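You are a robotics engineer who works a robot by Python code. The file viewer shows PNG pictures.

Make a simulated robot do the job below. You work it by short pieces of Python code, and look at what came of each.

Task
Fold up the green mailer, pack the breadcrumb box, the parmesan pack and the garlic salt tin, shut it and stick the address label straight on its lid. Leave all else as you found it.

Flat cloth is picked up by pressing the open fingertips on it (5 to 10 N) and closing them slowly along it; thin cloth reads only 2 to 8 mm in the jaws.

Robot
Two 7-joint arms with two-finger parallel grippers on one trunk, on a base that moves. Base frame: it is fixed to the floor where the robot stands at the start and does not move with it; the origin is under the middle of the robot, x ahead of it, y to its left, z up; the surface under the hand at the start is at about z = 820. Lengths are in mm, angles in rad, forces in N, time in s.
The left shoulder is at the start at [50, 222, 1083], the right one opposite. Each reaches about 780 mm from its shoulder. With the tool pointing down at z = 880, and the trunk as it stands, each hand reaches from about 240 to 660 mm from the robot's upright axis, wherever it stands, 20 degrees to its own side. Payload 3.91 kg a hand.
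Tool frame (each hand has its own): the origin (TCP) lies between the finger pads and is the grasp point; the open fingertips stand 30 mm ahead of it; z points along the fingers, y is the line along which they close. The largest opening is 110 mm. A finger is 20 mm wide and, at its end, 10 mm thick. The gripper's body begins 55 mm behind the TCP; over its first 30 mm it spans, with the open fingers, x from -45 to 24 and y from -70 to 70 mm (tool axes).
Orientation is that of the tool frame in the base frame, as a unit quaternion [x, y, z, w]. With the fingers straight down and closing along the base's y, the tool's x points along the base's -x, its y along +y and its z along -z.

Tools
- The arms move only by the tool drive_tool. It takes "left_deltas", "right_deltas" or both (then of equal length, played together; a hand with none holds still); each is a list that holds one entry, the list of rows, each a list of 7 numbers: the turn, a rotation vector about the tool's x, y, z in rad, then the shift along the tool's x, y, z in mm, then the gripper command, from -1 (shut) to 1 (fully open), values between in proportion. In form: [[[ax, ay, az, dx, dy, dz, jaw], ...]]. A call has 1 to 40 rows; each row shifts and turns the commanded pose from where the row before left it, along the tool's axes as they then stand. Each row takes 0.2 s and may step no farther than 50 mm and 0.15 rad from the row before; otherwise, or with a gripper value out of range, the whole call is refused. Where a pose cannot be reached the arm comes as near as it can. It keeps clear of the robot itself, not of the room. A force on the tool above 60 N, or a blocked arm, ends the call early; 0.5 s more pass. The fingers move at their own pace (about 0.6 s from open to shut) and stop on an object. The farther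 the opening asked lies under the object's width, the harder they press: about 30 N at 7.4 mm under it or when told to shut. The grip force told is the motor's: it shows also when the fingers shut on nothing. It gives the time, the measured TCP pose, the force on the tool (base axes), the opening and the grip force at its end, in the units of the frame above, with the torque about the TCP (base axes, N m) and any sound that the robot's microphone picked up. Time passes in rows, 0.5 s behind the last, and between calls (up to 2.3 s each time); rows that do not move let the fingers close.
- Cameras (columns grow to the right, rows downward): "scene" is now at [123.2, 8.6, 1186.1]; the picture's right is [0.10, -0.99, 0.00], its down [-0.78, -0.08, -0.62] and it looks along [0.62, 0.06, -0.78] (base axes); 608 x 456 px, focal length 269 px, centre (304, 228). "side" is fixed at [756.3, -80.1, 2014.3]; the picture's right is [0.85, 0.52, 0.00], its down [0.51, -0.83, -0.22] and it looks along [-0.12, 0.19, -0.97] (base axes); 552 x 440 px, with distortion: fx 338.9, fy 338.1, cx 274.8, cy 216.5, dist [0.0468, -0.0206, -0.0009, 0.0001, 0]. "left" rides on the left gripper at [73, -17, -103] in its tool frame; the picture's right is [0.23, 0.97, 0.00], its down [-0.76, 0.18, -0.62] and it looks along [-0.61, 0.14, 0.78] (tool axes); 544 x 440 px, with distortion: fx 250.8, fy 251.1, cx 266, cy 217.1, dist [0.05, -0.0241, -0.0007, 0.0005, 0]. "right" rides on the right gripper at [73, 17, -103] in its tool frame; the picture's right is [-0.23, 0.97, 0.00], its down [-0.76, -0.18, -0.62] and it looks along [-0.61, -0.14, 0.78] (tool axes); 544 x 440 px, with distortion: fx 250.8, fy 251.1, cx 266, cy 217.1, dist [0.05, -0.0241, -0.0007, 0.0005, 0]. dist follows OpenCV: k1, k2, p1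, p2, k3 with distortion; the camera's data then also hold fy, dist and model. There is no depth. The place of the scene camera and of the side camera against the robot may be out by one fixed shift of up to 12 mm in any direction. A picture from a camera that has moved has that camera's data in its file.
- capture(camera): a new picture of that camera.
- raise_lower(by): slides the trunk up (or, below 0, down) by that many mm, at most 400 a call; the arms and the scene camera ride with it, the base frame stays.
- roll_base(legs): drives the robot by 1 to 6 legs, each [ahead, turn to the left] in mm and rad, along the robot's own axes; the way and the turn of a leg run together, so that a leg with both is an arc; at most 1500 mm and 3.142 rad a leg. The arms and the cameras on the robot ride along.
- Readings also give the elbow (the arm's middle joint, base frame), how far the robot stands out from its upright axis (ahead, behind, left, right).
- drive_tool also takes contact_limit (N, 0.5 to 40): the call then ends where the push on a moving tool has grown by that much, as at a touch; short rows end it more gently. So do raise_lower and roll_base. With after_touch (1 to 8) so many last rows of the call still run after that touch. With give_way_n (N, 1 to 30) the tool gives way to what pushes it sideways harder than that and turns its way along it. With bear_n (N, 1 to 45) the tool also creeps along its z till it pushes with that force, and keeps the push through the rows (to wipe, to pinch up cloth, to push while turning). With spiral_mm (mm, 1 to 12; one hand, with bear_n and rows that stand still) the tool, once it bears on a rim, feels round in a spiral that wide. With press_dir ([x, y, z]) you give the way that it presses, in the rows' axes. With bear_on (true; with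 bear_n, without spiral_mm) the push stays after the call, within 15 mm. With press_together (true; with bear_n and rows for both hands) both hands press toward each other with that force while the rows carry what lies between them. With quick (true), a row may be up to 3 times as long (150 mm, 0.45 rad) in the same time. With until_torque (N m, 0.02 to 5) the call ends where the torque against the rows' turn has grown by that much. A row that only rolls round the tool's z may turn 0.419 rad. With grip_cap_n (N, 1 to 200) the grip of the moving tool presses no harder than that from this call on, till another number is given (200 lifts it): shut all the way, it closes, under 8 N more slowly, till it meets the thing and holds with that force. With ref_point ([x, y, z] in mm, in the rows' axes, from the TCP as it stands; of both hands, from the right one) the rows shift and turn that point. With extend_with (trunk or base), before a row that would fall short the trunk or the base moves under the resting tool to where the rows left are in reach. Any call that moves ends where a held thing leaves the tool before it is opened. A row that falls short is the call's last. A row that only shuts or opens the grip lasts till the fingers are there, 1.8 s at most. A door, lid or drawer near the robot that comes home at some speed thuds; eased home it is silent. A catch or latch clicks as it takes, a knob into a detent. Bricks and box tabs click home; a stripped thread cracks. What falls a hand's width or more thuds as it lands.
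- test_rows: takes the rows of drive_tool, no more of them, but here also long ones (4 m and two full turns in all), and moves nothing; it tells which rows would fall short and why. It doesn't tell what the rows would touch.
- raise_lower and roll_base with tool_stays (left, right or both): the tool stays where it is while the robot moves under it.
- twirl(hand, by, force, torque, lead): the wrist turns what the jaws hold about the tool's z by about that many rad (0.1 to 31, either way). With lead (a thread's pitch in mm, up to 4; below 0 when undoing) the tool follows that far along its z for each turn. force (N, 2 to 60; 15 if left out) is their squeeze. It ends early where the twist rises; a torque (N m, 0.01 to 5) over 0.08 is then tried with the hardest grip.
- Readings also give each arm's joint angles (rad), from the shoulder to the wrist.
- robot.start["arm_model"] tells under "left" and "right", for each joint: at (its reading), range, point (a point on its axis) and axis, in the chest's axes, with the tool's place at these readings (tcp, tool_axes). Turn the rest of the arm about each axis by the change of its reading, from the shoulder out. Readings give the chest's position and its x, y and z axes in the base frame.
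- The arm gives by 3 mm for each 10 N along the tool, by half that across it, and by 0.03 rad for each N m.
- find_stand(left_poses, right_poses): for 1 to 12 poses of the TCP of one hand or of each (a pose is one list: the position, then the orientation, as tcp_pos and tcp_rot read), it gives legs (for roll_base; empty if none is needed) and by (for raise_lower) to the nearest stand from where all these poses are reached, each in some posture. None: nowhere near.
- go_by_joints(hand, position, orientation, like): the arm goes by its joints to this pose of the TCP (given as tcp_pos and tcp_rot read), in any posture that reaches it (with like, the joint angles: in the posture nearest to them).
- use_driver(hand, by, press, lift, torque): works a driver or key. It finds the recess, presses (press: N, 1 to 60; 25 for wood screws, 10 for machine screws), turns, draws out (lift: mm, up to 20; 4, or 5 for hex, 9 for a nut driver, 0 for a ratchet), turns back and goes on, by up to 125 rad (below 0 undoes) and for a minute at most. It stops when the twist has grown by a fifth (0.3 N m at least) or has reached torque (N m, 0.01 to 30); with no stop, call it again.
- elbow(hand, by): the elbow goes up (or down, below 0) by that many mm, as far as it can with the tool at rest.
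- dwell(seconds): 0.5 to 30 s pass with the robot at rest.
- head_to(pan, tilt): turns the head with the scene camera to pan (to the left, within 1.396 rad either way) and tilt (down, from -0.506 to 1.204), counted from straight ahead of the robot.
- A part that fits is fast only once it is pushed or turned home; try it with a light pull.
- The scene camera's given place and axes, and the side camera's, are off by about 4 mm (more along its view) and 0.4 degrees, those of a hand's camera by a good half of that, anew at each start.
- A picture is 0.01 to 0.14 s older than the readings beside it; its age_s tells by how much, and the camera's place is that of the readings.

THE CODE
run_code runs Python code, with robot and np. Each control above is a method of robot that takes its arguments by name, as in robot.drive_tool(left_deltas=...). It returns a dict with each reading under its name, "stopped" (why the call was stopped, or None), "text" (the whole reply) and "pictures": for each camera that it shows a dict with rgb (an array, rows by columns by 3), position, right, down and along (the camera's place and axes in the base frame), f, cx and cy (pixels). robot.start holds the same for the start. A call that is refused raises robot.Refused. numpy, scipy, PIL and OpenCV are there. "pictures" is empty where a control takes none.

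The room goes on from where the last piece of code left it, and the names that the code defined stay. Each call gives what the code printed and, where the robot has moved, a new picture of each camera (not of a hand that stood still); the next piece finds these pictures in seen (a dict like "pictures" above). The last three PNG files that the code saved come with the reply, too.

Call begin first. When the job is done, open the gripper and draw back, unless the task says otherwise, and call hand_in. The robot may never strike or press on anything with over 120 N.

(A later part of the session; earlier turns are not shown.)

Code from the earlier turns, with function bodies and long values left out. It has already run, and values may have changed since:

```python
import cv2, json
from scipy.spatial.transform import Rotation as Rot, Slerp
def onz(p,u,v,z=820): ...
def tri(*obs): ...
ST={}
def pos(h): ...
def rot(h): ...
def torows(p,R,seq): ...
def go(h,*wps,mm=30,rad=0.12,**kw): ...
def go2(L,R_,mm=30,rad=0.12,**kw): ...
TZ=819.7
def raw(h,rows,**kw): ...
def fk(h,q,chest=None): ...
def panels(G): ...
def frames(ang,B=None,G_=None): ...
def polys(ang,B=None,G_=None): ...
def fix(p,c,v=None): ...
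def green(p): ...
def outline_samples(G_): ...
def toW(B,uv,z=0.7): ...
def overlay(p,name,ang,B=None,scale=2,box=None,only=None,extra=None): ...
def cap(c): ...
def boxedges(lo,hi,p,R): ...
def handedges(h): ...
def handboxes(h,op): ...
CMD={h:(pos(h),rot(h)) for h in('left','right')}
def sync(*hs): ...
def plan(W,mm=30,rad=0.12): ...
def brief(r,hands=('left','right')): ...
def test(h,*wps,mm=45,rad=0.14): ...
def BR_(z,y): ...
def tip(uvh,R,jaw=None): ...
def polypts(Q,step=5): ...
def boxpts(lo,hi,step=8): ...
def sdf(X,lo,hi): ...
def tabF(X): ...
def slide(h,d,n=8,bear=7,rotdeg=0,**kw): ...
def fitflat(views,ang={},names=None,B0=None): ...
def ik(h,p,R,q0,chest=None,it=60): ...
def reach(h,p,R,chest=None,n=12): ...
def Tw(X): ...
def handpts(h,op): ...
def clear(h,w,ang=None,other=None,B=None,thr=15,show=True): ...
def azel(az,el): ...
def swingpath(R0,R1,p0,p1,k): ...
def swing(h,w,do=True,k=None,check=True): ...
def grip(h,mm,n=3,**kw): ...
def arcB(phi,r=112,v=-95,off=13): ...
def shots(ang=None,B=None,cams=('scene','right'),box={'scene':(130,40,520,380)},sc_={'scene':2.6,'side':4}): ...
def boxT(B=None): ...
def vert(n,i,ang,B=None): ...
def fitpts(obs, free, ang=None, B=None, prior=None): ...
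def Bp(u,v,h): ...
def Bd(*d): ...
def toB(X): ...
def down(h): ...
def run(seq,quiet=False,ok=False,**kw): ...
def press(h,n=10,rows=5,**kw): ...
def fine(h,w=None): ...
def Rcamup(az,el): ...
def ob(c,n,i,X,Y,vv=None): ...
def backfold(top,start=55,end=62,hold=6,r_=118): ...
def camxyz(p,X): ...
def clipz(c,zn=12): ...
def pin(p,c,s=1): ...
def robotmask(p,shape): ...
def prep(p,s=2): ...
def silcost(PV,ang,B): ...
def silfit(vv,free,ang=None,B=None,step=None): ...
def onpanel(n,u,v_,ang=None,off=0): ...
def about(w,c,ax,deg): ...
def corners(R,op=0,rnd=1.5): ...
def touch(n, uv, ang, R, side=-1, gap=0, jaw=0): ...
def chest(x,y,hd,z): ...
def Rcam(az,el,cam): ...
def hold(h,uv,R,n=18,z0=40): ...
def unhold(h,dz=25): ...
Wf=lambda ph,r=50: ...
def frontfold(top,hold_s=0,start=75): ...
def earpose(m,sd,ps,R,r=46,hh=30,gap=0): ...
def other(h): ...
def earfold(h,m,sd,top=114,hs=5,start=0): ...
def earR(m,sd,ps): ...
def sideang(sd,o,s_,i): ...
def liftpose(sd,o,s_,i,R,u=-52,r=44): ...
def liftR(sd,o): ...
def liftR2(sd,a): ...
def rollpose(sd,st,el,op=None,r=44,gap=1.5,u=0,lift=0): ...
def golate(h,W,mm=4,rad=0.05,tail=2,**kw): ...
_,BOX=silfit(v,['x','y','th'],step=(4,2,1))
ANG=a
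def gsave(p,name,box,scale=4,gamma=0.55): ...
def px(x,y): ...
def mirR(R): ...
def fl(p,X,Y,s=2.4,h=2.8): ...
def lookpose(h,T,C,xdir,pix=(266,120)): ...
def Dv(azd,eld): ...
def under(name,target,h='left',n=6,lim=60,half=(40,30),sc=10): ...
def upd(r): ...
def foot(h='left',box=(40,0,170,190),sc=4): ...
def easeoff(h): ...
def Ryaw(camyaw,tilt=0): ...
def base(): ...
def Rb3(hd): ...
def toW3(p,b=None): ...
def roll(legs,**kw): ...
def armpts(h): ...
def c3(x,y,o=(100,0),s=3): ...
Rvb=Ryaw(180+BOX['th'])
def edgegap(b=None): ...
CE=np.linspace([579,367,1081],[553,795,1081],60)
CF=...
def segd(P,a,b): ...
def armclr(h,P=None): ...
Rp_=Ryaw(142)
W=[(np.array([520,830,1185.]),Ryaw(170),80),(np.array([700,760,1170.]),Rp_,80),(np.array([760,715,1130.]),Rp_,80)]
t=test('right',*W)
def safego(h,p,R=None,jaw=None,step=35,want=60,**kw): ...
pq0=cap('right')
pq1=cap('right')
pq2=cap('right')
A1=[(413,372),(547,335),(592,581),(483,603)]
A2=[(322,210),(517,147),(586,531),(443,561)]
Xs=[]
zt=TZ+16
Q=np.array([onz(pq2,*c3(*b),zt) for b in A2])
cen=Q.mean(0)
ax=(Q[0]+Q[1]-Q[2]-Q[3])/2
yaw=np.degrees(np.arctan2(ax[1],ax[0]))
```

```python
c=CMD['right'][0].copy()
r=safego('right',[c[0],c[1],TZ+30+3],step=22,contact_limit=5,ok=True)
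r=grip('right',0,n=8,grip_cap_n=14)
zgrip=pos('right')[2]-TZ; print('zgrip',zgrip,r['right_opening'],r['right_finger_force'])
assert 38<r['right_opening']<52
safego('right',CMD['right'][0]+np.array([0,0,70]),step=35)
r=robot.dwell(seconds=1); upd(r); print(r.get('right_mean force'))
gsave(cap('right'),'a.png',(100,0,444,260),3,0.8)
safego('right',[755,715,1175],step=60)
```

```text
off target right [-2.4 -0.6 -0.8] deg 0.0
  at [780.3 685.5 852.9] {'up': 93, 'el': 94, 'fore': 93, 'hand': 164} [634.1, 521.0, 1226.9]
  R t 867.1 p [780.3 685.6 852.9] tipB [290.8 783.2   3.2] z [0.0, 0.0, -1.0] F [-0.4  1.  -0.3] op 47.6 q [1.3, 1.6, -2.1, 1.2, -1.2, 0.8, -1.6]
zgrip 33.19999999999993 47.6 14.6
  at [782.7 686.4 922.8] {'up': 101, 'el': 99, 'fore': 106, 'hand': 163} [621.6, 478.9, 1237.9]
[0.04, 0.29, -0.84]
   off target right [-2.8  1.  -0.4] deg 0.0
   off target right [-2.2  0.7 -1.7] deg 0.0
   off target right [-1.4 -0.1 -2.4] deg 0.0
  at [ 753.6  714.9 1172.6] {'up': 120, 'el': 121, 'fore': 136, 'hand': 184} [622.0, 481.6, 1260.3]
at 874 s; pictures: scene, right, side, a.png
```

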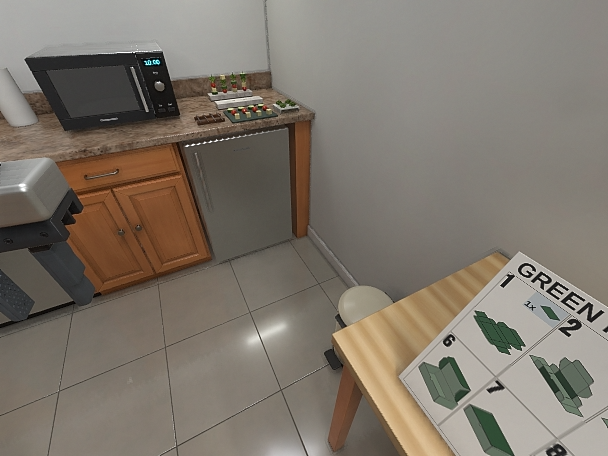

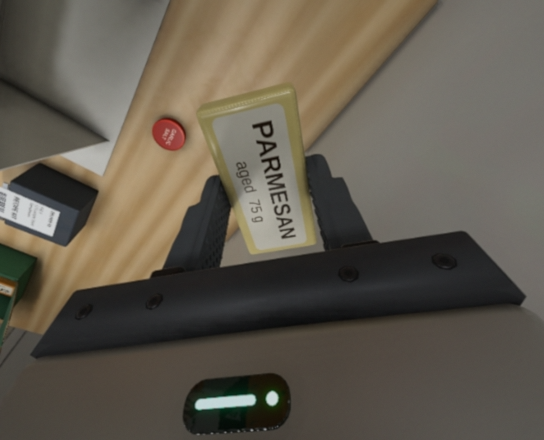

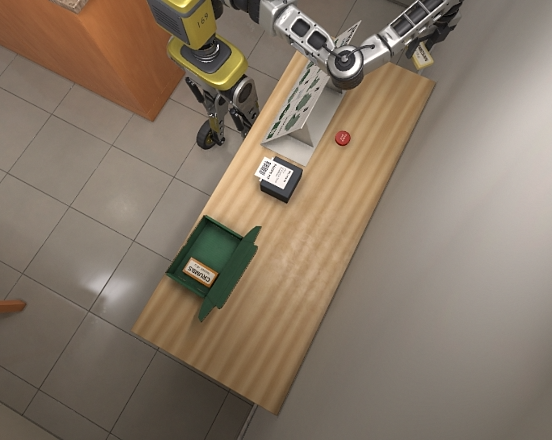

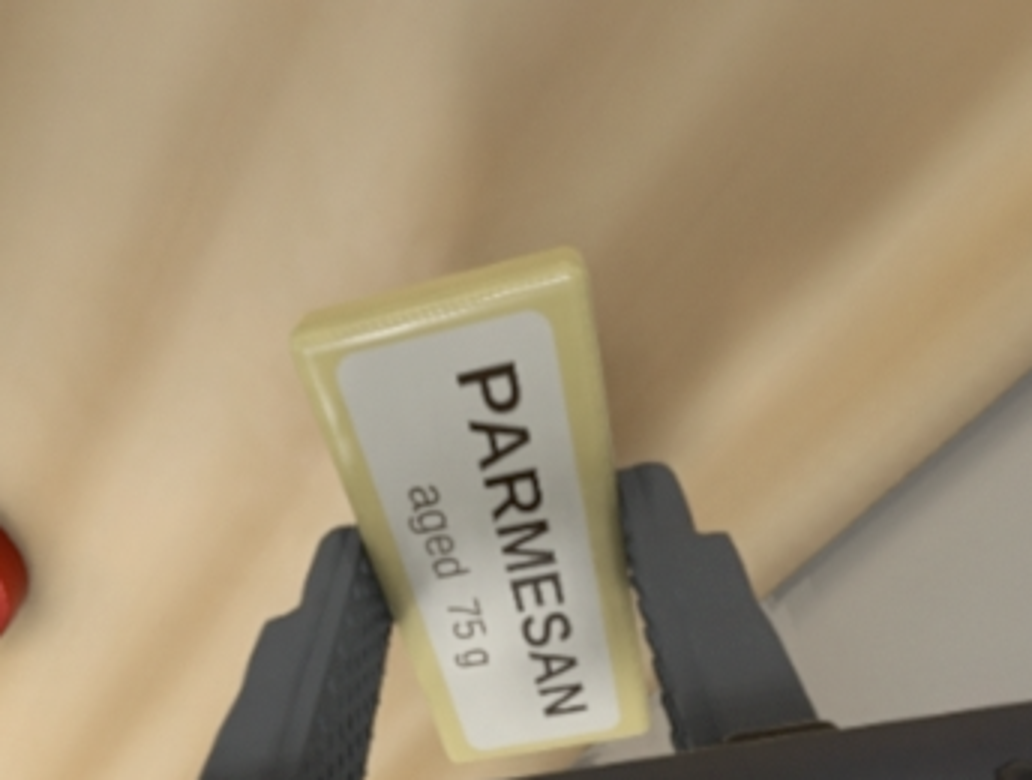

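```python
W=[(np.array([690,770,1180.]),Ryaw(150),None),(np.array([520,830,1185.]),Ryaw(175),None),(toW3([360,-190,1180]),Ryaw(np.degrees(base()[2])+125),None)]
t=test('right',*W); assert 'every row' in t['text']
go('right',*W,mm=25); print(armclr('right'))
roll([[-590,0]]); print(edgegap())
roll([[0,float(-base()[2])]])
upd(robot.head_to(pan=-0.05,tilt=0.8))
W=[(Bp(-40,10,260),Rvb,None),(Bp(-10,14,150),Rvb,None)]
go('left',(toW3([330,260,1170]),None,None),quiet=True)
for w in W: clear('right',(w[0],w[1],48),ANG,thr=40,other=other('right'))
t=test('right',*W); assert 'every row' in t['text']
go('right',*W,mm=25)
shots(ANG,BOX,('right',))
```

```text
test right 12 : every row is in reach
  R t 878.4 p [ 338.4  873.  1178.1] tipB [-149.8  973.6  328.4] z [-0.0, -0.0, -1.0] F [ 0.  -0.5 -1. ] op 47.6 q [1.8, 0.9, -1.3, 2.0, -1.3, 1.8, -1.0]
{'up': 142, 'el': 140, 'fore': 155, 'hand': 214}
base [48.2, -45.0, 1.467] stopped None L [ -64.  307. 1168.] R [ 274.  295. 1179.] out [420.0, 293.0, 482.0, 505.0]
333.83
base [48.1, -40.1, 0.014] stopped None L [ 385.  108. 1168.] R [ 412. -230. 1179.] out [420.0, 293.0, 482.0, 505.0]
   clr r [-40.  10. 230.] 
   clr r [-10.  14. 120.] 
test right 10 : every row is in reach
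  R t 891.2 p [483.2 -83.2 971.8] tipB [-11.7  16.5 122.1] z [-0.0, 0.0, -1.0] F [-0.1 -0.2 -1.4] op 47.6 q [1.4, 0.4, -1.6, 1.6, -1.7, 1.5, -1.9]
   off target right [-1.7  2.5  2.1] deg 0.2
at 891 s; pictures: scene, right, left, side, a.png
```

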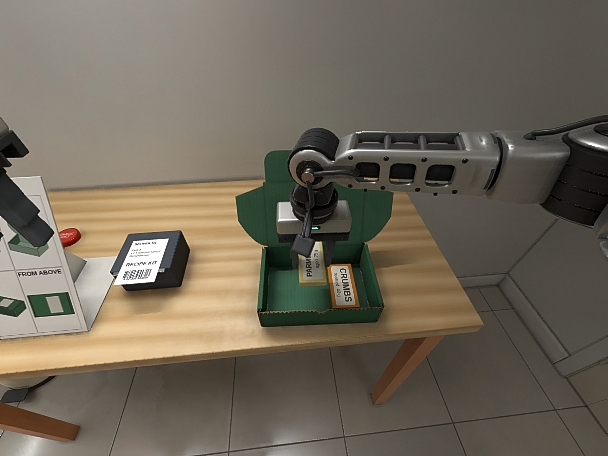

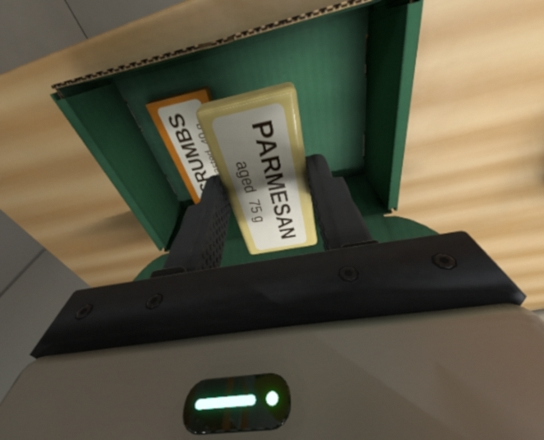

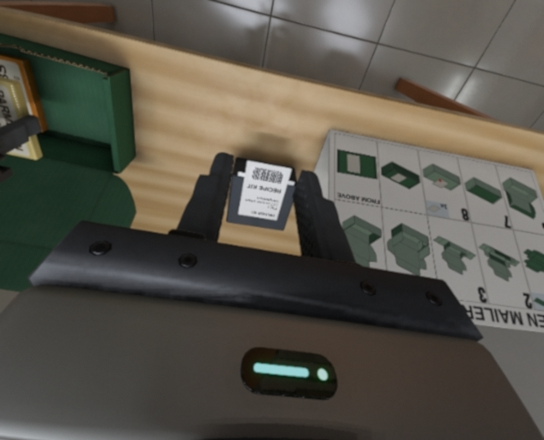

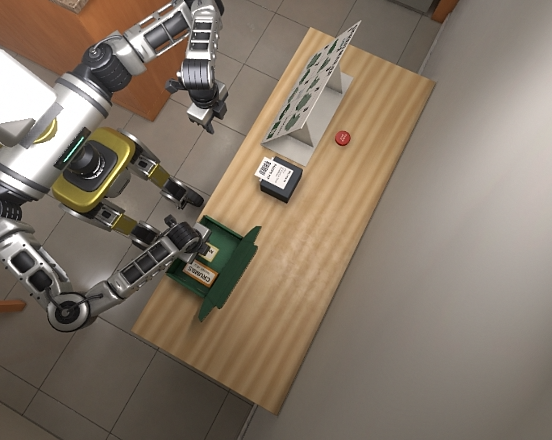

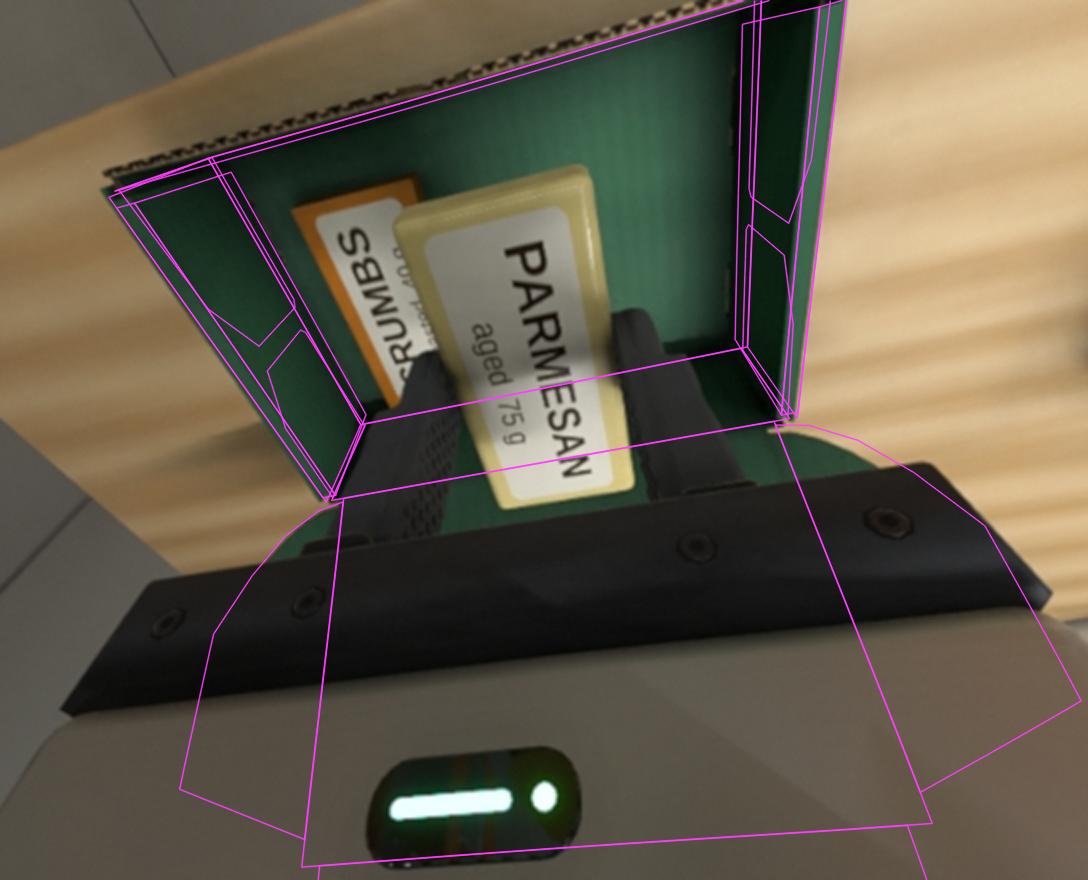

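```python
def place(h,u,v,R,zg,open_):
    go(h,(Bp(u,v,125),R,None),quiet=True); fine(h)
    c=CMD[h][0].copy()
    r=go(h,(np.array([c[0],c[1],TZ+zg+30]),None,None),contact_limit=4,ok=True); assert not r['stopped']
    e=toB(pos(h))-np.array([u,v,0]); c=c-Bd(e[0],e[1],0)
    r=go(h,(np.array([c[0],c[1],TZ+zg+16]),None,None),mm=5,contact_limit=4,ok=True); assert not r['stopped']
    r=go(h,(np.array([c[0],c[1],TZ+zg-3]),None,None),mm=2,contact_limit=2.5,ok=True)
    hh=toB(pos(h))[2]-zg; print('bottom at',hh)
    assert hh<5
    grip(h,open_,n=4,grip_cap_n=200)
    go(h,(CMD[h][0]+np.array([0,0,110]),None,None),mm=15,quiet=True)
place('right',8,12,Rvb,zgrip,54)
pp2=cap('right'); gsave(pp2,'a.png',(40,0,500,260),2.4,0.7)
```

```text
off target right [2.1 2.2 0.4] deg 0.3
   off target right [1.7 2.  0.5] deg 0.3
  R t 893.1 p [502.5 -86.9 946.2] tipB [ 7.6 12.6 96.5] z [0.0, -0.0, -1.0] F [ 0.3 -0.5  0.3] op 47.6 q [1.4, 0.3, -1.7, 1.5, -1.7, 1.4, -1.9]
  R t 895.9 p [501.9 -87.5 882.8] tipB [ 6.9 11.9 33.1] z [-0.0, -0.0, -1.0] F [ 0.5 -0.2 -1.1] op 47.6 q [1.3, 0.3, -1.7, 1.4, -1.8, 1.3, -2.0]
  R t 896.9 p [503.9 -87.3 868.6] tipB [ 9.  12.1 18.9] z [0.0, -0.0, -1.0] F [-0.8  0.6 -1.4] op 47.6 q [1.3, 0.3, -1.7, 1.4, -1.8, 1.3, -2.0]
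STOPPED: stopped in row 9 (right hand): the force on the tool changed by as much as was asked; the commanded pose now lies on the row's line, as far along as the tool got
  R t 899.2 p [502.2 -88.4 855.1] tipB [ 7.3 11.   5.4] z [0.0, -0.0, -1.0] F [-0.1 -0.5  0.7] op 47.6 q [1.2, 0.3, -1.7, 1.4, -1.8, 1.3, -2.0]
   off target right [-1.7 -0.8  5.2] deg 0.4
bottom at 2.2000000000000455
  R t 900.4 p [502.2 -88.5 855. ] tipB [ 7.3 10.9  5.3] z [0.0, -0.0, -1.0] F [ 0.  -0.1  0. ] op 54.5 q [1.2, 0.3, -1.7, 1.4, -1.8, 1.3, -2.0]
at 902 s; pictures: scene, right, side, a.png
```

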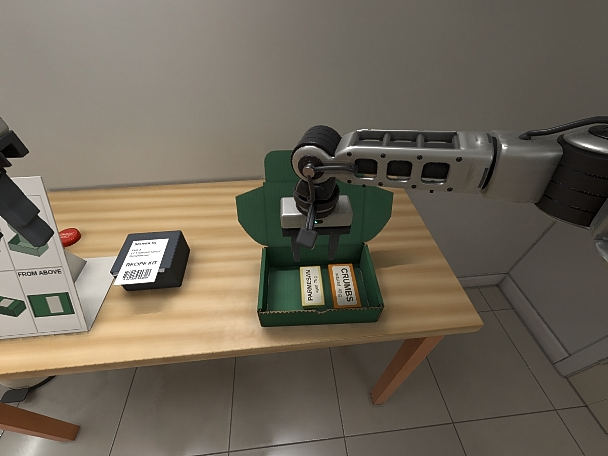

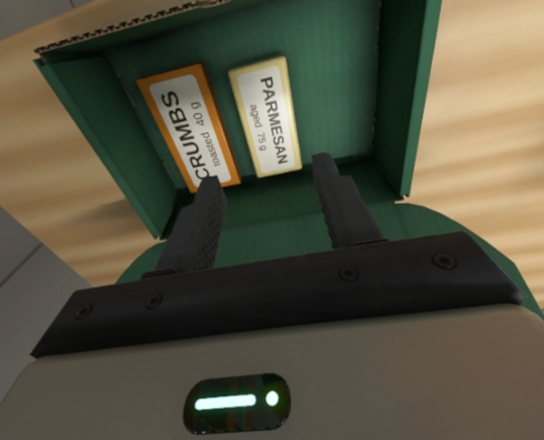

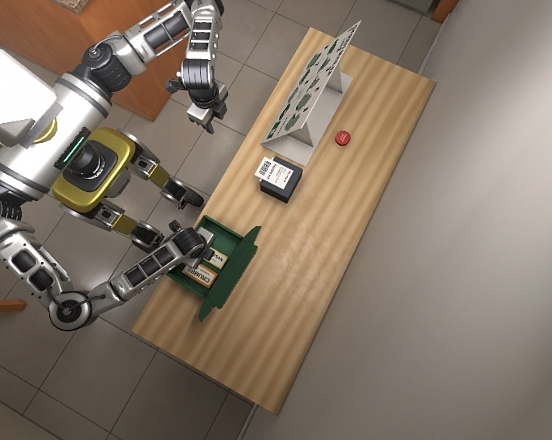

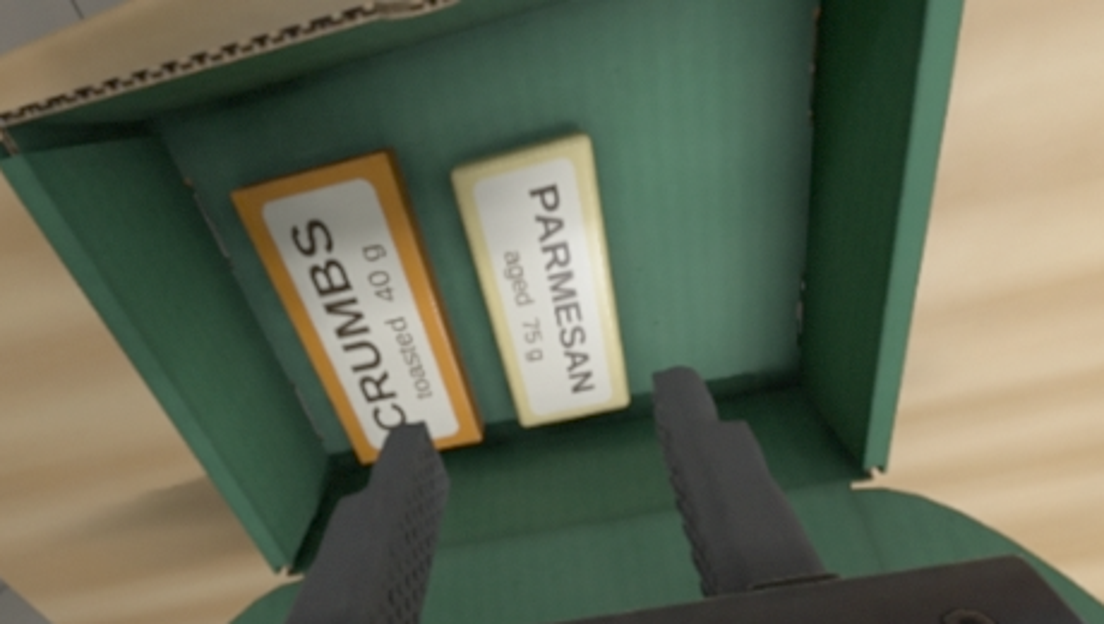

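```python
go('right',(Bp(-60,-60,250),Ryaw(160),None),quiet=True)
go2([(toW3([340,150,1170]),Ryaw(180+np.degrees(base()[2])),40)],[(toW3([350,-170,1180]),Ryaw(100),80)])
b=base(); tgt=np.array([116,340.])
hd=np.arctan2(tgt[1]-b[1],tgt[0]-b[0])
roll([[0,float(hd-b[2])]])
b=base(); d=tgt-b[:2]; al=np.arctan2(d[1],d[0])-b[2]
roll([[float(np.linalg.norm(d)),float(np.clip(2*al,-0.15,0.15))]]); print(edgegap(),ST['chest position'])
W=[(np.array([520,650,1185.]),Ryaw(150),80),(np.array([660,590,1175.]),Ryaw(110),80),(np.array([695,550,1160.]),Ryaw(97),80)]
t=test('right',*W,(np.array([677,533,853.]),Ryaw(97),80))
if 'every row' in t['text']:
    for w in W:
        go('right',w); print(armclr('right'),ST['right_elbow'])
```

```text
off target right [ 0.5 -2.2  2.1] deg 0.6
  L t 906.3 p [ 385.6  115.1 1169.9] tipB [-108.1  215.6  320.2] z [-0.01, 0.0, -1.0] F [-0.1  0.1 -0.4] op 40.1 q [1.8, 0.8, -1.4, 2.1, -1.2, 1.8, -1.8]
  R t 906.3 p [ 398.1 -206.7 1181.2] tipB [ -97.5 -106.3  331.5] z [0.0, 0.0, -1.0] F [ 0.  -0.7 -1. ] op 80.2 q [1.9, 0.8, -1.4, 2.1, -1.2, 1.8, -0.4]
   off target right [-2.3 -1.5  1.2] deg 0.4
base [50.2, -44.5, 1.385] stopped None L [ -42.  318. 1171.] R [ 277.  267. 1181.] out [408.0, 293.0, 487.0, 494.0]
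base [115.1, 338.4, 1.415] stopped None L [  12.  698. 1170.] R [ 332.  659. 1180.] out [409.0, 293.0, 487.0, 494.0]
246.22639999999998 [112.8, 340.4, 1233.2]
test right 19 : every row is in reach
  R t 914.2 p [ 520.5  648.9 1184. ] tipB [ 30.8 748.3 334.3] z [0.0, 0.0, -1.0] F [1.6 0.1 0.4] op 80.2 q [1.8, 1.3, -1.4, 1.9, -1.4, 2.0, -0.5]
{'up': 120, 'el': 125, 'fore': 140, 'hand': 103} [633.0, 408.0, 1262.2]
  R t 915.8 p [ 661.3  589.  1174.8] tipB [171.  687.6 325.1] z [-0.0, 0.01, -1.0] F [-0.8 -0.1  0.6] op 80.2 q [1.8, 1.6, -1.3, 1.7, -1.5, 2.0, -0.4]
{'up': 106, 'el': 108, 'fore': 123, 'hand': 117} [638.5, 329.9, 1239.4]
  R t 916.7 p [ 697.9  548.9 1161.2] tipB [207.4 647.2 311.5] z [-0.0, 0.0, -1.0] F [ 0.6  0.6 -0.4] op 80.2 q [1.8, 1.7, -1.3, 1.7, -1.5, 2.0, -0.3]
   off target right [ 2.9 -1.1  1.2] deg 0.3
{'up': 107, 'el': 111, 'fore': 126, 'hand': 127} [632.8, 292.7, 1231.1]
at 917 s; pictures: scene, right, left, side
```

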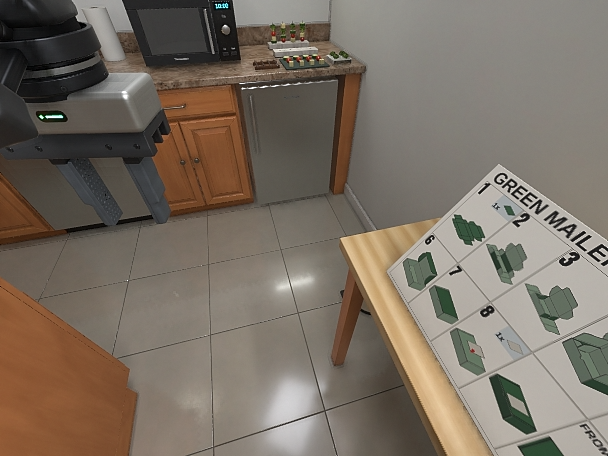

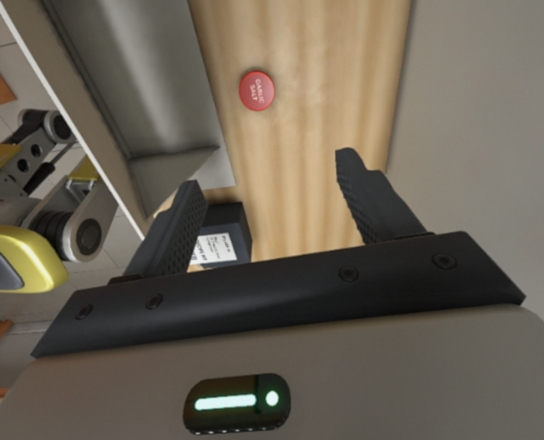

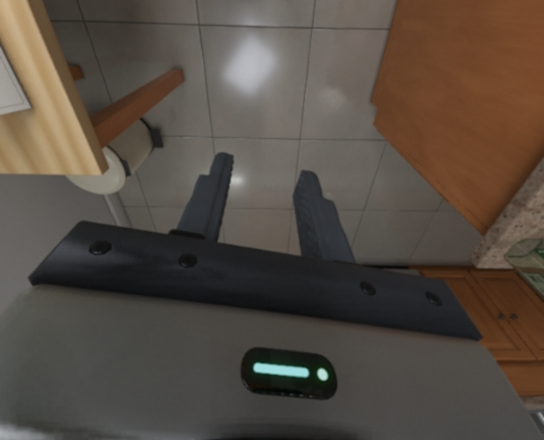

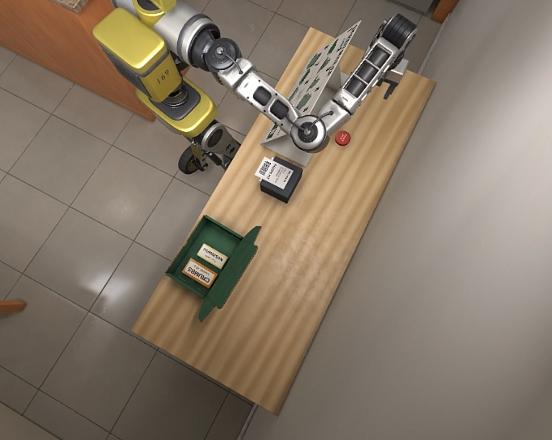

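```python
safego('right',[705,540,960],want=45)
pt1=cap('right')
safego('right',[682,535,905],want=45)
pt2=cap('right')
def redfit(p,z):
    im=p['rgb'].astype(int); m=((im[...,0]>1.9*im[...,1])&(im[...,0]>1.9*im[...,2])&(im[...,0]>50)).astype(np.uint8)
    cs,_=cv2.findContours(m,cv2.RETR_EXTERNAL,cv2.CHAIN_APPROX_NONE); c=max(cs,key=cv2.contourArea)[:,0]
    P=np.array([onz(p,u,v,z)[:2] for u,v in c]); 
    return P.min(0),P.max(0),(P.min(0)+P.max(0))/2
for p in (pt1,pt2):
    for z in (TZ+8,TZ+16): print(z-TZ,[a.round(1) for a in redfit(p,z)])
gsave(pt2,'a.png',(100,0,444,260),3,0.8)
```

```text
off target right [-0.2 -3.4  1.1] deg 0.4
   off target right [-1.4 -2.2  0.3] deg 0.4
  at [705.1 539.9 959.6] {'up': 117, 'el': 120, 'fore': 93, 'hand': 76} [626.5, 279.8, 1237.4]
  at [681.6 533.3 904.1] {'up': 112, 'el': 116, 'fore': 57, 'hand': 52} [631.9, 287.0, 1234.7]
8.0 [array([648.9, 504.7]), array([705.4, 562.1]), array([677.2, 533.4])]
16.0 [array([651.1, 508.4]), array([705.7, 563.9]), array([678.4, 536.2])]
8.0 [array([650.5, 506.3]), array([707. , 564.5]), array([678.8, 535.4])]
16.0 [array([652.3, 510.9]), array([706.3, 566.5]), array([679.3, 538.7])]
at 923 s; pictures: scene, right, side, a.png
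```

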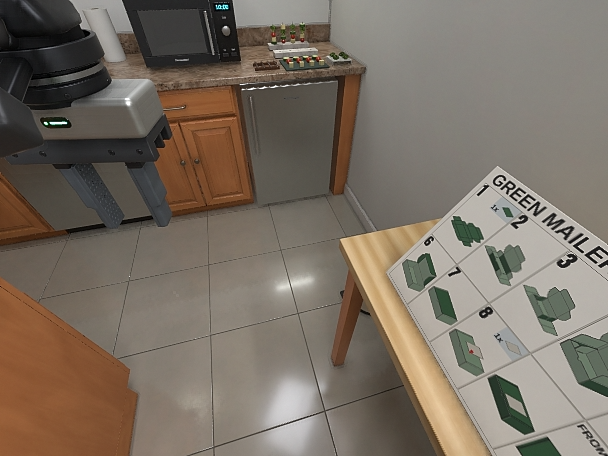

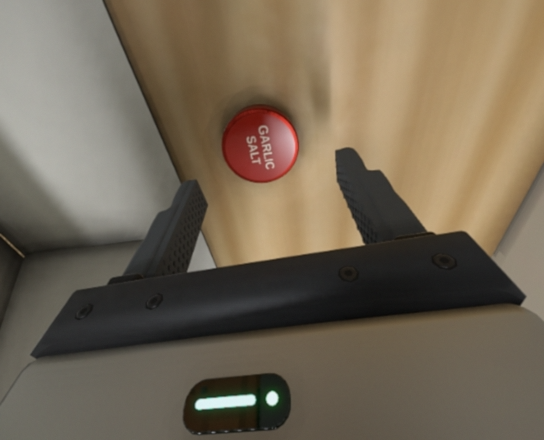

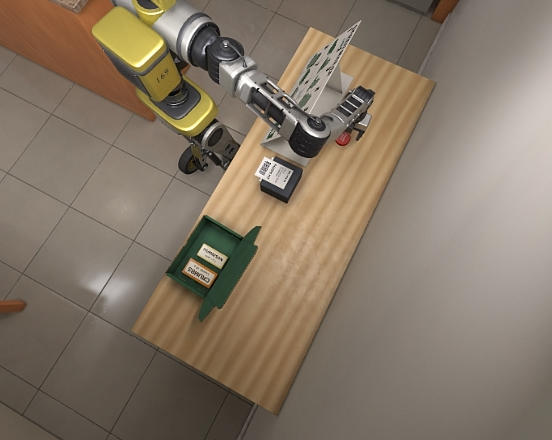

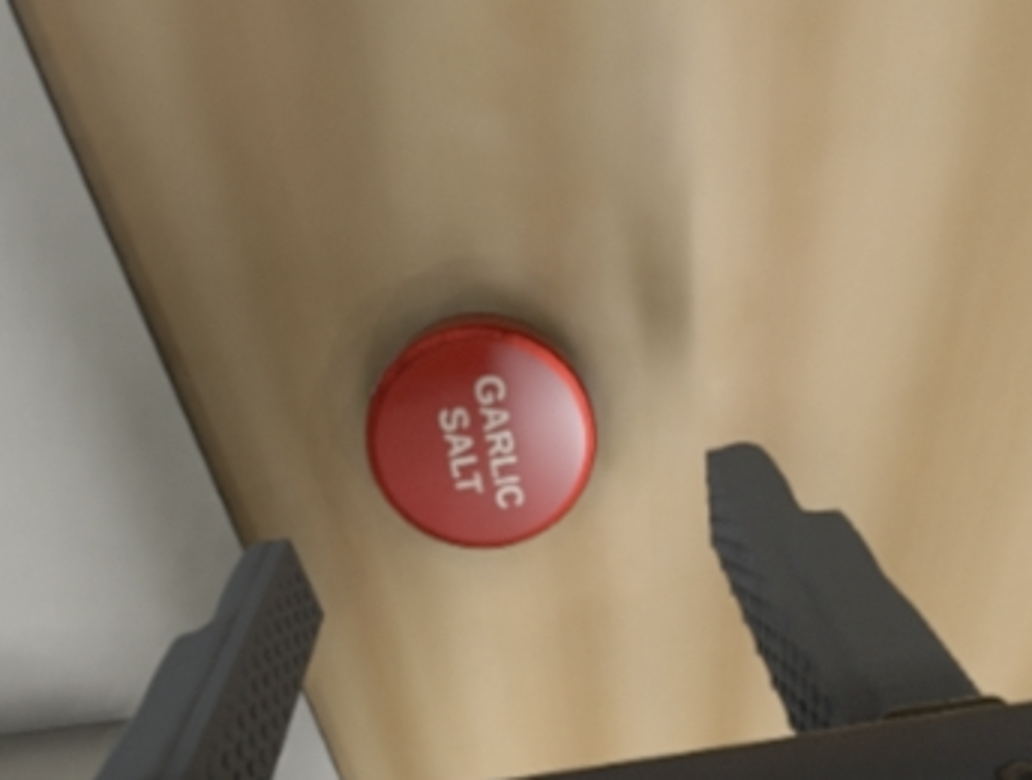

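```python
safego('right',[679,536,885],None,76,want=45); fine('right')
c=CMD['right'][0].copy()
r=safego('right',[c[0],c[1],TZ+30+3],step=17,want=40,contact_limit=5,ok=True)
r=grip('right',0,n=8,grip_cap_n=14)
zgrip=pos('right')[2]-TZ; print('zgrip',zgrip,r['right_opening'],r['right_finger_force'])
assert 48<r['right_opening']<60
safego('right',CMD['right'][0]+np.array([20,0,70]),step=35,want=30)
r=robot.dwell(seconds=1); upd(r); print(r.get('right_mean force'))
pt3=cap('right'); gsave(pt3,'a.png',(100,0,444,260),3,0.8)
safego('right',[705,550,1175],step=60,want=30)
```

```text
off target right [-1.  -2.3 -1.4] deg 0.4
  at [678.  533.7 883.6] {'up': 105, 'el': 108, 'fore': 49, 'hand': 49} [633.1, 295.2, 1228.4]
   off target right [-1.1 -2.  -1.3] deg 0.4
  R t 925.2 p [680.7 537.6 886.3] tipB [189.9 635.8  36.6] z [-0.01, -0.0, -1.0] F [0.2 0.1 0.4] op 76.3 q [1.3, 1.7, -1.9, 1.7, -1.6, 1.0, -0.2]
   off target right [1.7 1.6 1.3] deg 0.7
   off target right [1.5 2.7 1.3] deg 0.5
  at [680.5 538.7 854. ] {'up': 98, 'el': 100, 'fore': 46, 'hand': 59} [636.6, 315.0, 1226.4]
  R t 930.1 p [680.4 538.7 853.9] tipB [189.9 636.9   4.2] z [0.0, -0.0, -1.0] F [ 1.  -0.1 -0.6] op 54.7 q [1.2, 1.6, -1.9, 1.6, -1.6, 0.9, -0.2]
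   off target right [1.4 2.7 1.2] deg 0.4
zgrip 34.19999999999993 54.7 12.1
   off target right [0.2 2.3 2. ] deg 0.4
   off target right [0.7 0.1 2.6] deg 0.6
  at [699.6 537.3 924.2] {'up': 113, 'el': 117, 'fore': 76, 'hand': 71} [630.4, 283.2, 1234.2]
[-0.1, -0.18, -0.65]
   off target right [1.3 3.3 1.2] deg 0.6
   off target right [0.2 2.9 3. ] deg 0.6
   off target right [2.3 2.9 2.7] deg 0.2
  at [ 707.3  552.9 1177.7] {'up': 120, 'el': 124, 'fore': 139, 'hand': 146} [632.4, 301.6, 1249.6]
at 938 s; pictures: scene, right, side, a.png
```

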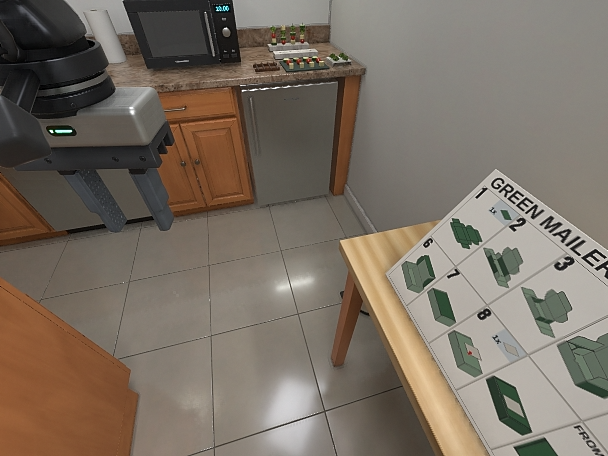

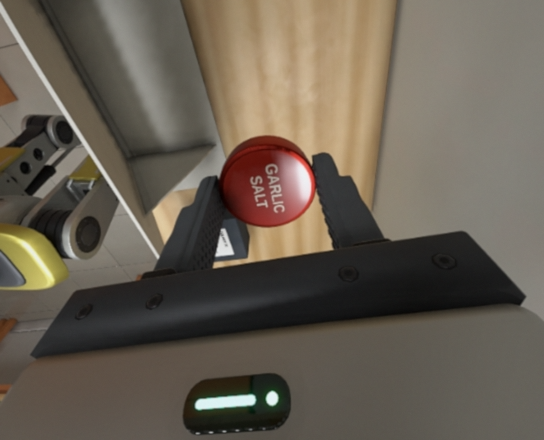

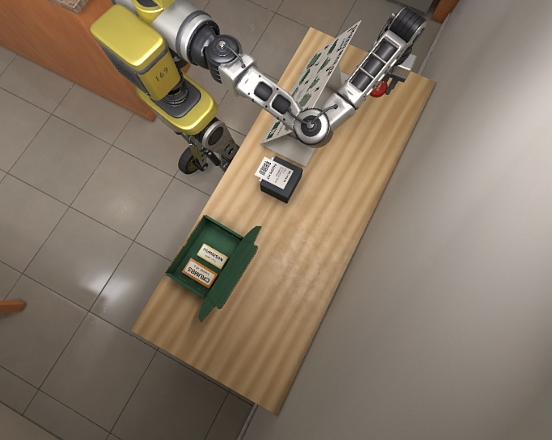

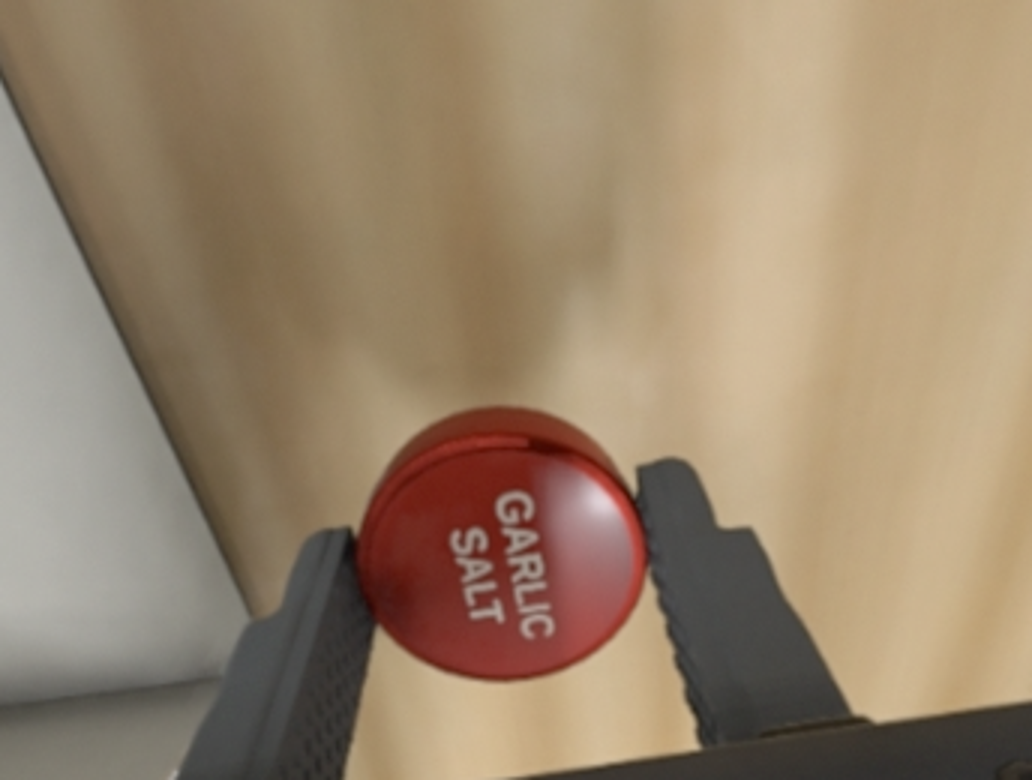

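```python
W=[(np.array([660,600,1182.]),Ryaw(115),None),(np.array([520,650,1185.]),Ryaw(150),None),(toW3([360,-190,1180]),Ryaw(np.degrees(base()[2])+95),None)]
t=test('right',*W); assert 'every row' in t['text']
go('right',*W,mm=25); print(armclr('right'))
roll([[-455,0]]); print(edgegap())
roll([[0,float(-base()[2])]])
go('left',(toW3([330,300,1170]),None,None),quiet=True)
Rt_=Ryaw(90+BOX['th'])
W=[(Bp(-40,20,260),Rt_,None),(Bp(-15,66,150),Rt_,None)]
for w in W+[(Bp(-6,67,37),Rt_,None)]: clear('right',(w[0],w[1],62),ANG,thr=40,other=other('right'))
t=test('right',*W); assert 'every row' in t['text']
go('right',*W,mm=25)
shots(ANG,BOX,('right',))
```

```text
test right 12 : every row is in reach
  R t 943.1 p [ 359.6  670.1 1181.2] tipB [-130.1  770.6  331.5] z [-0.0, -0.0, -1.0] F [-0.1  0.1 -1. ] op 54.7 q [-0.6, 2.4, 0.8, 2.0, -0.9, 1.3, -0.7]
   off target right [1.  5.5 1.2] deg 0.5
{'up': 221, 'el': 282, 'fore': 288, 'hand': 194}
base [44.1, -108.9, 1.414] stopped None L [ -57.  249. 1170.] R [ 292.  222. 1180.] out [423.0, 293.0, 487.0, 482.0]
341.38059999999996
base [44.4, -107.4, -0.006] stopped None L [ 383.   43. 1170.] R [ 409. -304. 1180.] out [424.0, 293.0, 487.0, 482.0]
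   clr r [-40.  20. 230.] 
   clr r [-15.  66. 120.] 
   clr r [-6. 67.  7.] tip/base:6 tip/table:7 fin/F:24 tip/F:28 body/F:29 body/sl:30 body/il:30 fin/base:32 tip/il:33 fin/il:33 fin/table:33 fin/sl:33 body/lid:34 fin/lid:35 fin/B:35 body/eFl:35 body/ol:35 body/B:36 body/eBl:36 fin/eBl:37 tip/eBl:37 tip/eFl:37 fin/eFl:37 body/wl:37 tip/B:40 tip/ol:40
test right 9 : right hand would fall short: row 3, 4, 5, 6, 7, 8, 9 (row 3: joint 1, 2 at its end (1 is at the shoulder); short by 18.0 mm and 0.0 rad; another posture of the arm reaches the last pose; with extend_with the robot looks for a place from which the rows are in reach)
Traceback (most recent call last):
  File "code135", line 10, in <module>
    t=test('right',*W); assert 'every row' in t['text']
                               ^^^^^^^^^^^^^^^^^^^^^^^^
AssertionError
at 951 s; pictures: scene, right, left, side
```

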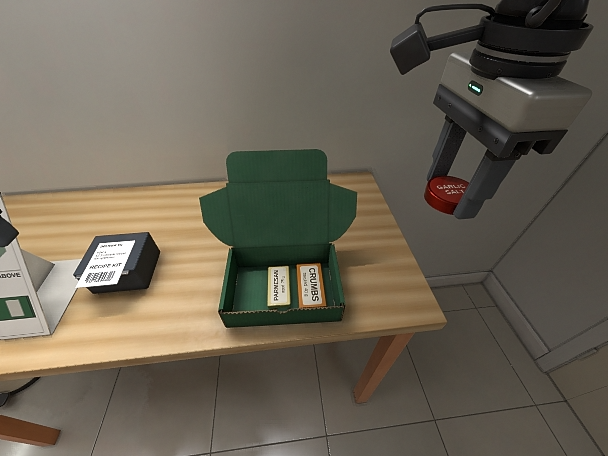

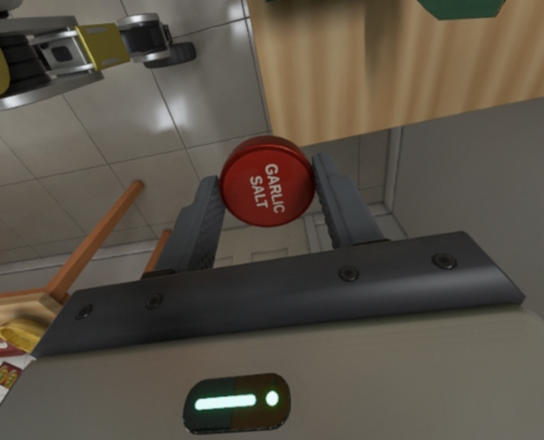

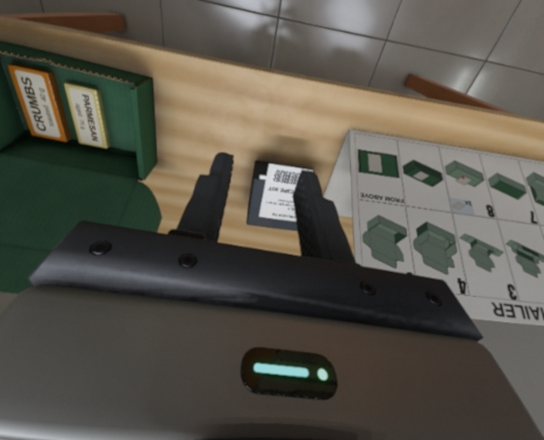

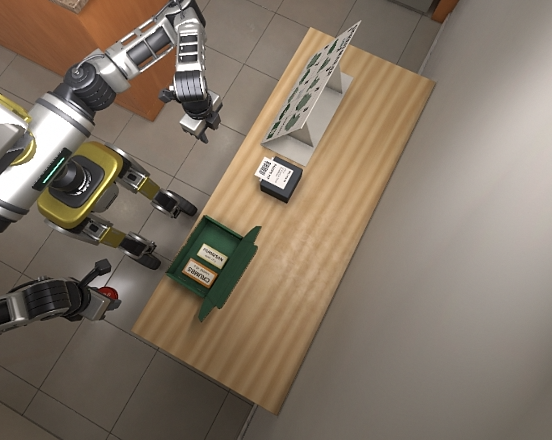

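```python
def quat(R): return Rot.from_matrix(R).as_quat().tolist()
print(ST['right_joint angles'],ST['right_elbow'])
grip('right',0,n=2,grip_cap_n=20)
try:
    r=robot.go_by_joints(hand='right',position=[430,-380,1170],orientation=quat(Ryaw(90)),like=[1.9,1.0,-1.4,2.0,-1.2,1.8,-0.4])
    upd(r); sync(); print(r['text'])
except robot.Refused as e: print('refused',e)
```

```text
[-0.557, 2.41, 0.808, 2.026, -0.918, 1.332, -0.721] [224.9, -519.6, 1429.3]
  R t 952.0 p [ 409.  -304.8 1179.8] tipB [ -87.5 -204.5  330.1] z [-0.0, 0.0, -1.0] F [-0.3  0.4  0.2] op 54.5 q [-0.6, 2.4, 0.8, 2.0, -0.9, 1.3, -0.7]
refused it found no way there; nothing moved
at 952 s; pictures: scene, side
```

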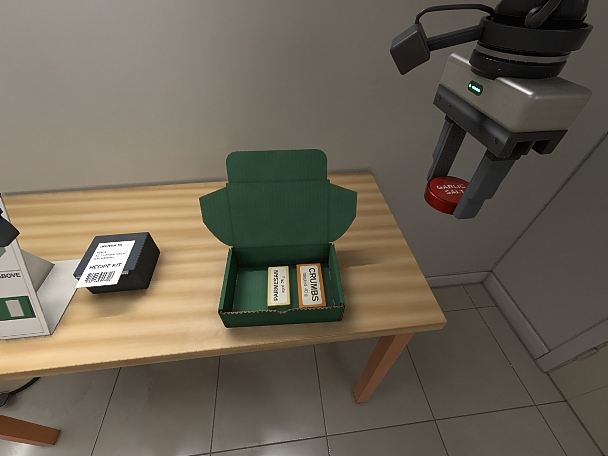

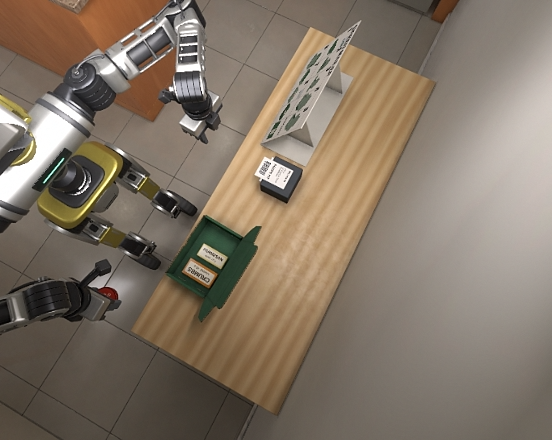

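```python
W=[(toW3([330,-420,1150]),Ryaw(70),None),(toW3([200,-600,1100]),Ryaw(40),None)]
t=test('right',*W); assert 'every row' in t['text']
go('right',*W,mm=25); print(armpts('right'))
e=ST['right_elbow'][2]-ST['chest position'][2]
if e>5:
    upd(robot.elbow(hand='right',by=float(-e-10))); sync('right')
print(ST['right_joint angles'],armpts('right'),ST['right_opening'])
```

```text
test right 12 : every row is in reach
  R t 956.5 p [ 241.1 -710.4 1100.2] tipB [-258.  -609.   250.5] z [0.0, 0.0, -1.0] F [-0.2  0.4 -0.4] op 54.5 q [-1.0, 1.1, 1.4, 1.7, -1.8, 2.0, -1.0]
(array([  93.3, -332.6, 1239.5]), array([  -1. , -608. , 1172.9]), array([ 240.4, -710.7, 1290.2]))
[-0.97, 1.107, 1.435, 1.738, -1.775, 2.007, -1.03] (array([  93.3, -332.6, 1239.5]), array([  -1. , -608. , 1172.9]), array([ 240.4, -710.7, 1290.2])) 54.5
at 956 s; pictures: scene, right, side
```

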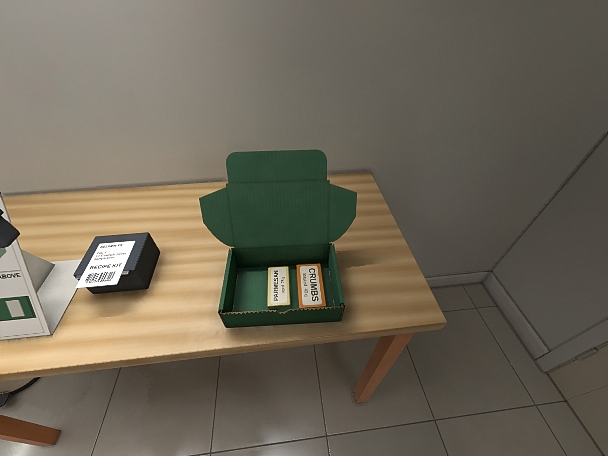

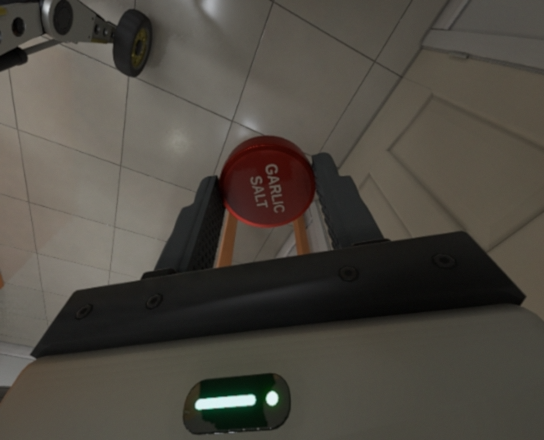

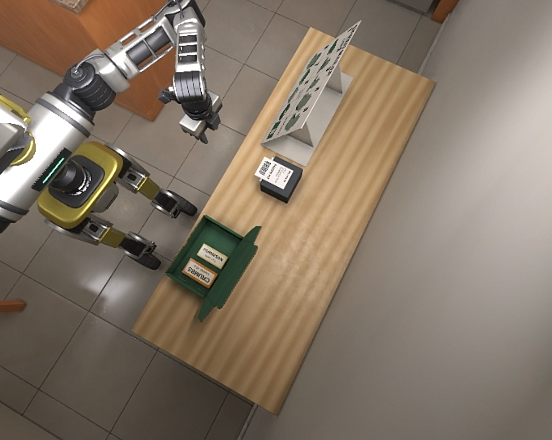

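```python
W=[(toW3([200,-590,940]),Ryaw(45),None),(toW3([300,-540,920]),Ryaw(60),None),(toW3([400,-460,930]),Ryaw(70),None)]
t=test('right',*W); assert 'every row' in t['text']
for w in W:
    go('right',w,mm=20); print(ST['right_elbow'])
```

```text
test right 10 : every row is in reach
  R t 958.9 p [ 239.9 -699.9  941.1] tipB [-259.3 -598.5   91.4] z [0.0, 0.0, -1.0] F [1.7 0.7 0.1] op 54.5 q [-0.9, 0.9, 0.9, 1.7, -2.0, 1.6, -1.1]
[-21.9, -583.0, 1126.0]
  R t 960.7 p [ 339.5 -651.2  920.5] tipB [-159.4 -550.6   70.8] z [-0.0, -0.0, -1.0] F [-0.3 -0.8 -0.6] op 54.5 q [-0.6, 1.3, 0.5, 1.7, -1.9, 1.4, -1.1]
   off target right [-1.7 -2.   0.5] deg 0.3
[58.0, -617.1, 1159.8]
  R t 962.6 p [ 439.5 -570.2  930.2] tipB [ -58.8 -470.2   80.5] z [-0.0, -0.0, -1.0] F [ 0.   0.5 -0.1] op 54.5 q [0.3, 1.1, -0.3, 1.6, -2.0, 1.6, -1.1]
[157.2, -599.1, 1117.0]
at 963 s; pictures: scene, right, side
```

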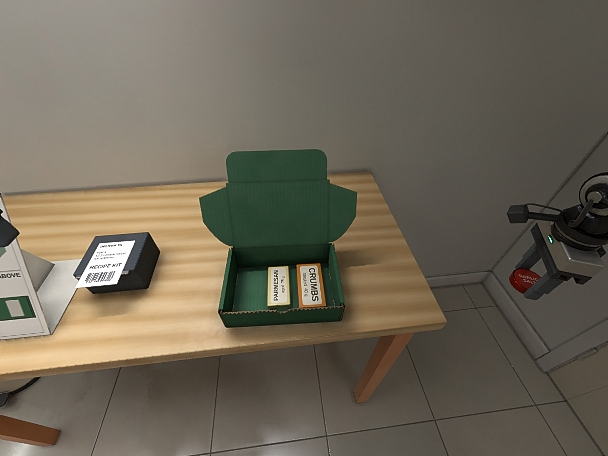

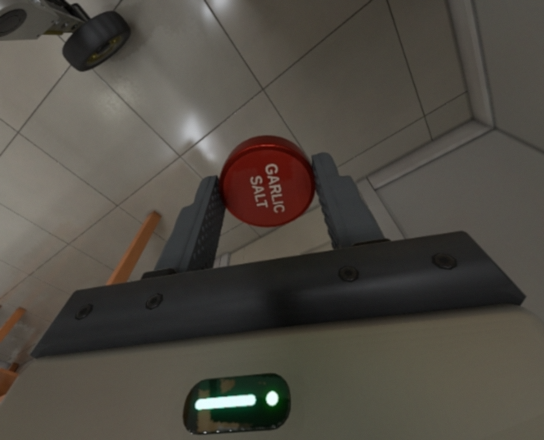

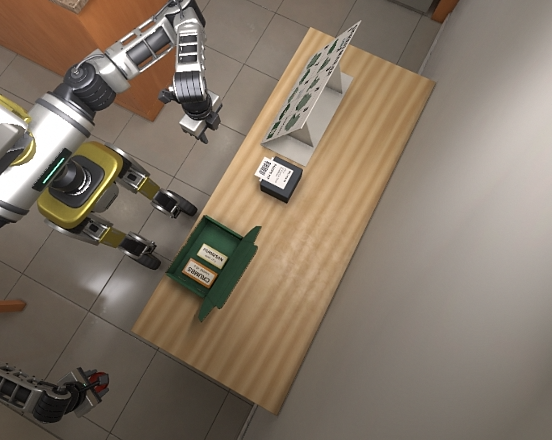

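```python
W=[(np.array([440,-400,1000.]),Ryaw(85),None),(Bp(-60,-120,200),Rt_,None),(Bp(-40,20,180),Rt_,None),(Bp(-15,66,150),Rt_,None)]
for w in W: clear('right',(w[0],w[1],62),ANG,thr=40,other=other('right'))
t=test('right',*W); assert 'every row' in t['text']
go('right',*W,mm=25)
shots(ANG,BOX,('right',))
```

```text
clr r [ -57.1 -300.   150.3] 
   clr r [ -60. -120.  170.] 
   clr r [-40.  20. 150.] 
   clr r [-15.  66. 120.] 
test right 16 : every row is in reach
  R t 968.1 p [477.9 -35.9 970.7] tipB [-16.6  63.9 121. ] z [0.0, 0.0, -1.0] F [-0.3  0.9 -0.5] op 54.5 q [1.3, -0.0, -1.4, 1.3, -1.9, 1.6, -0.3]
   off target right [-1.6 -2.2  1. ] deg 0.1
at 968 s; pictures: scene, right, side, a.png
```

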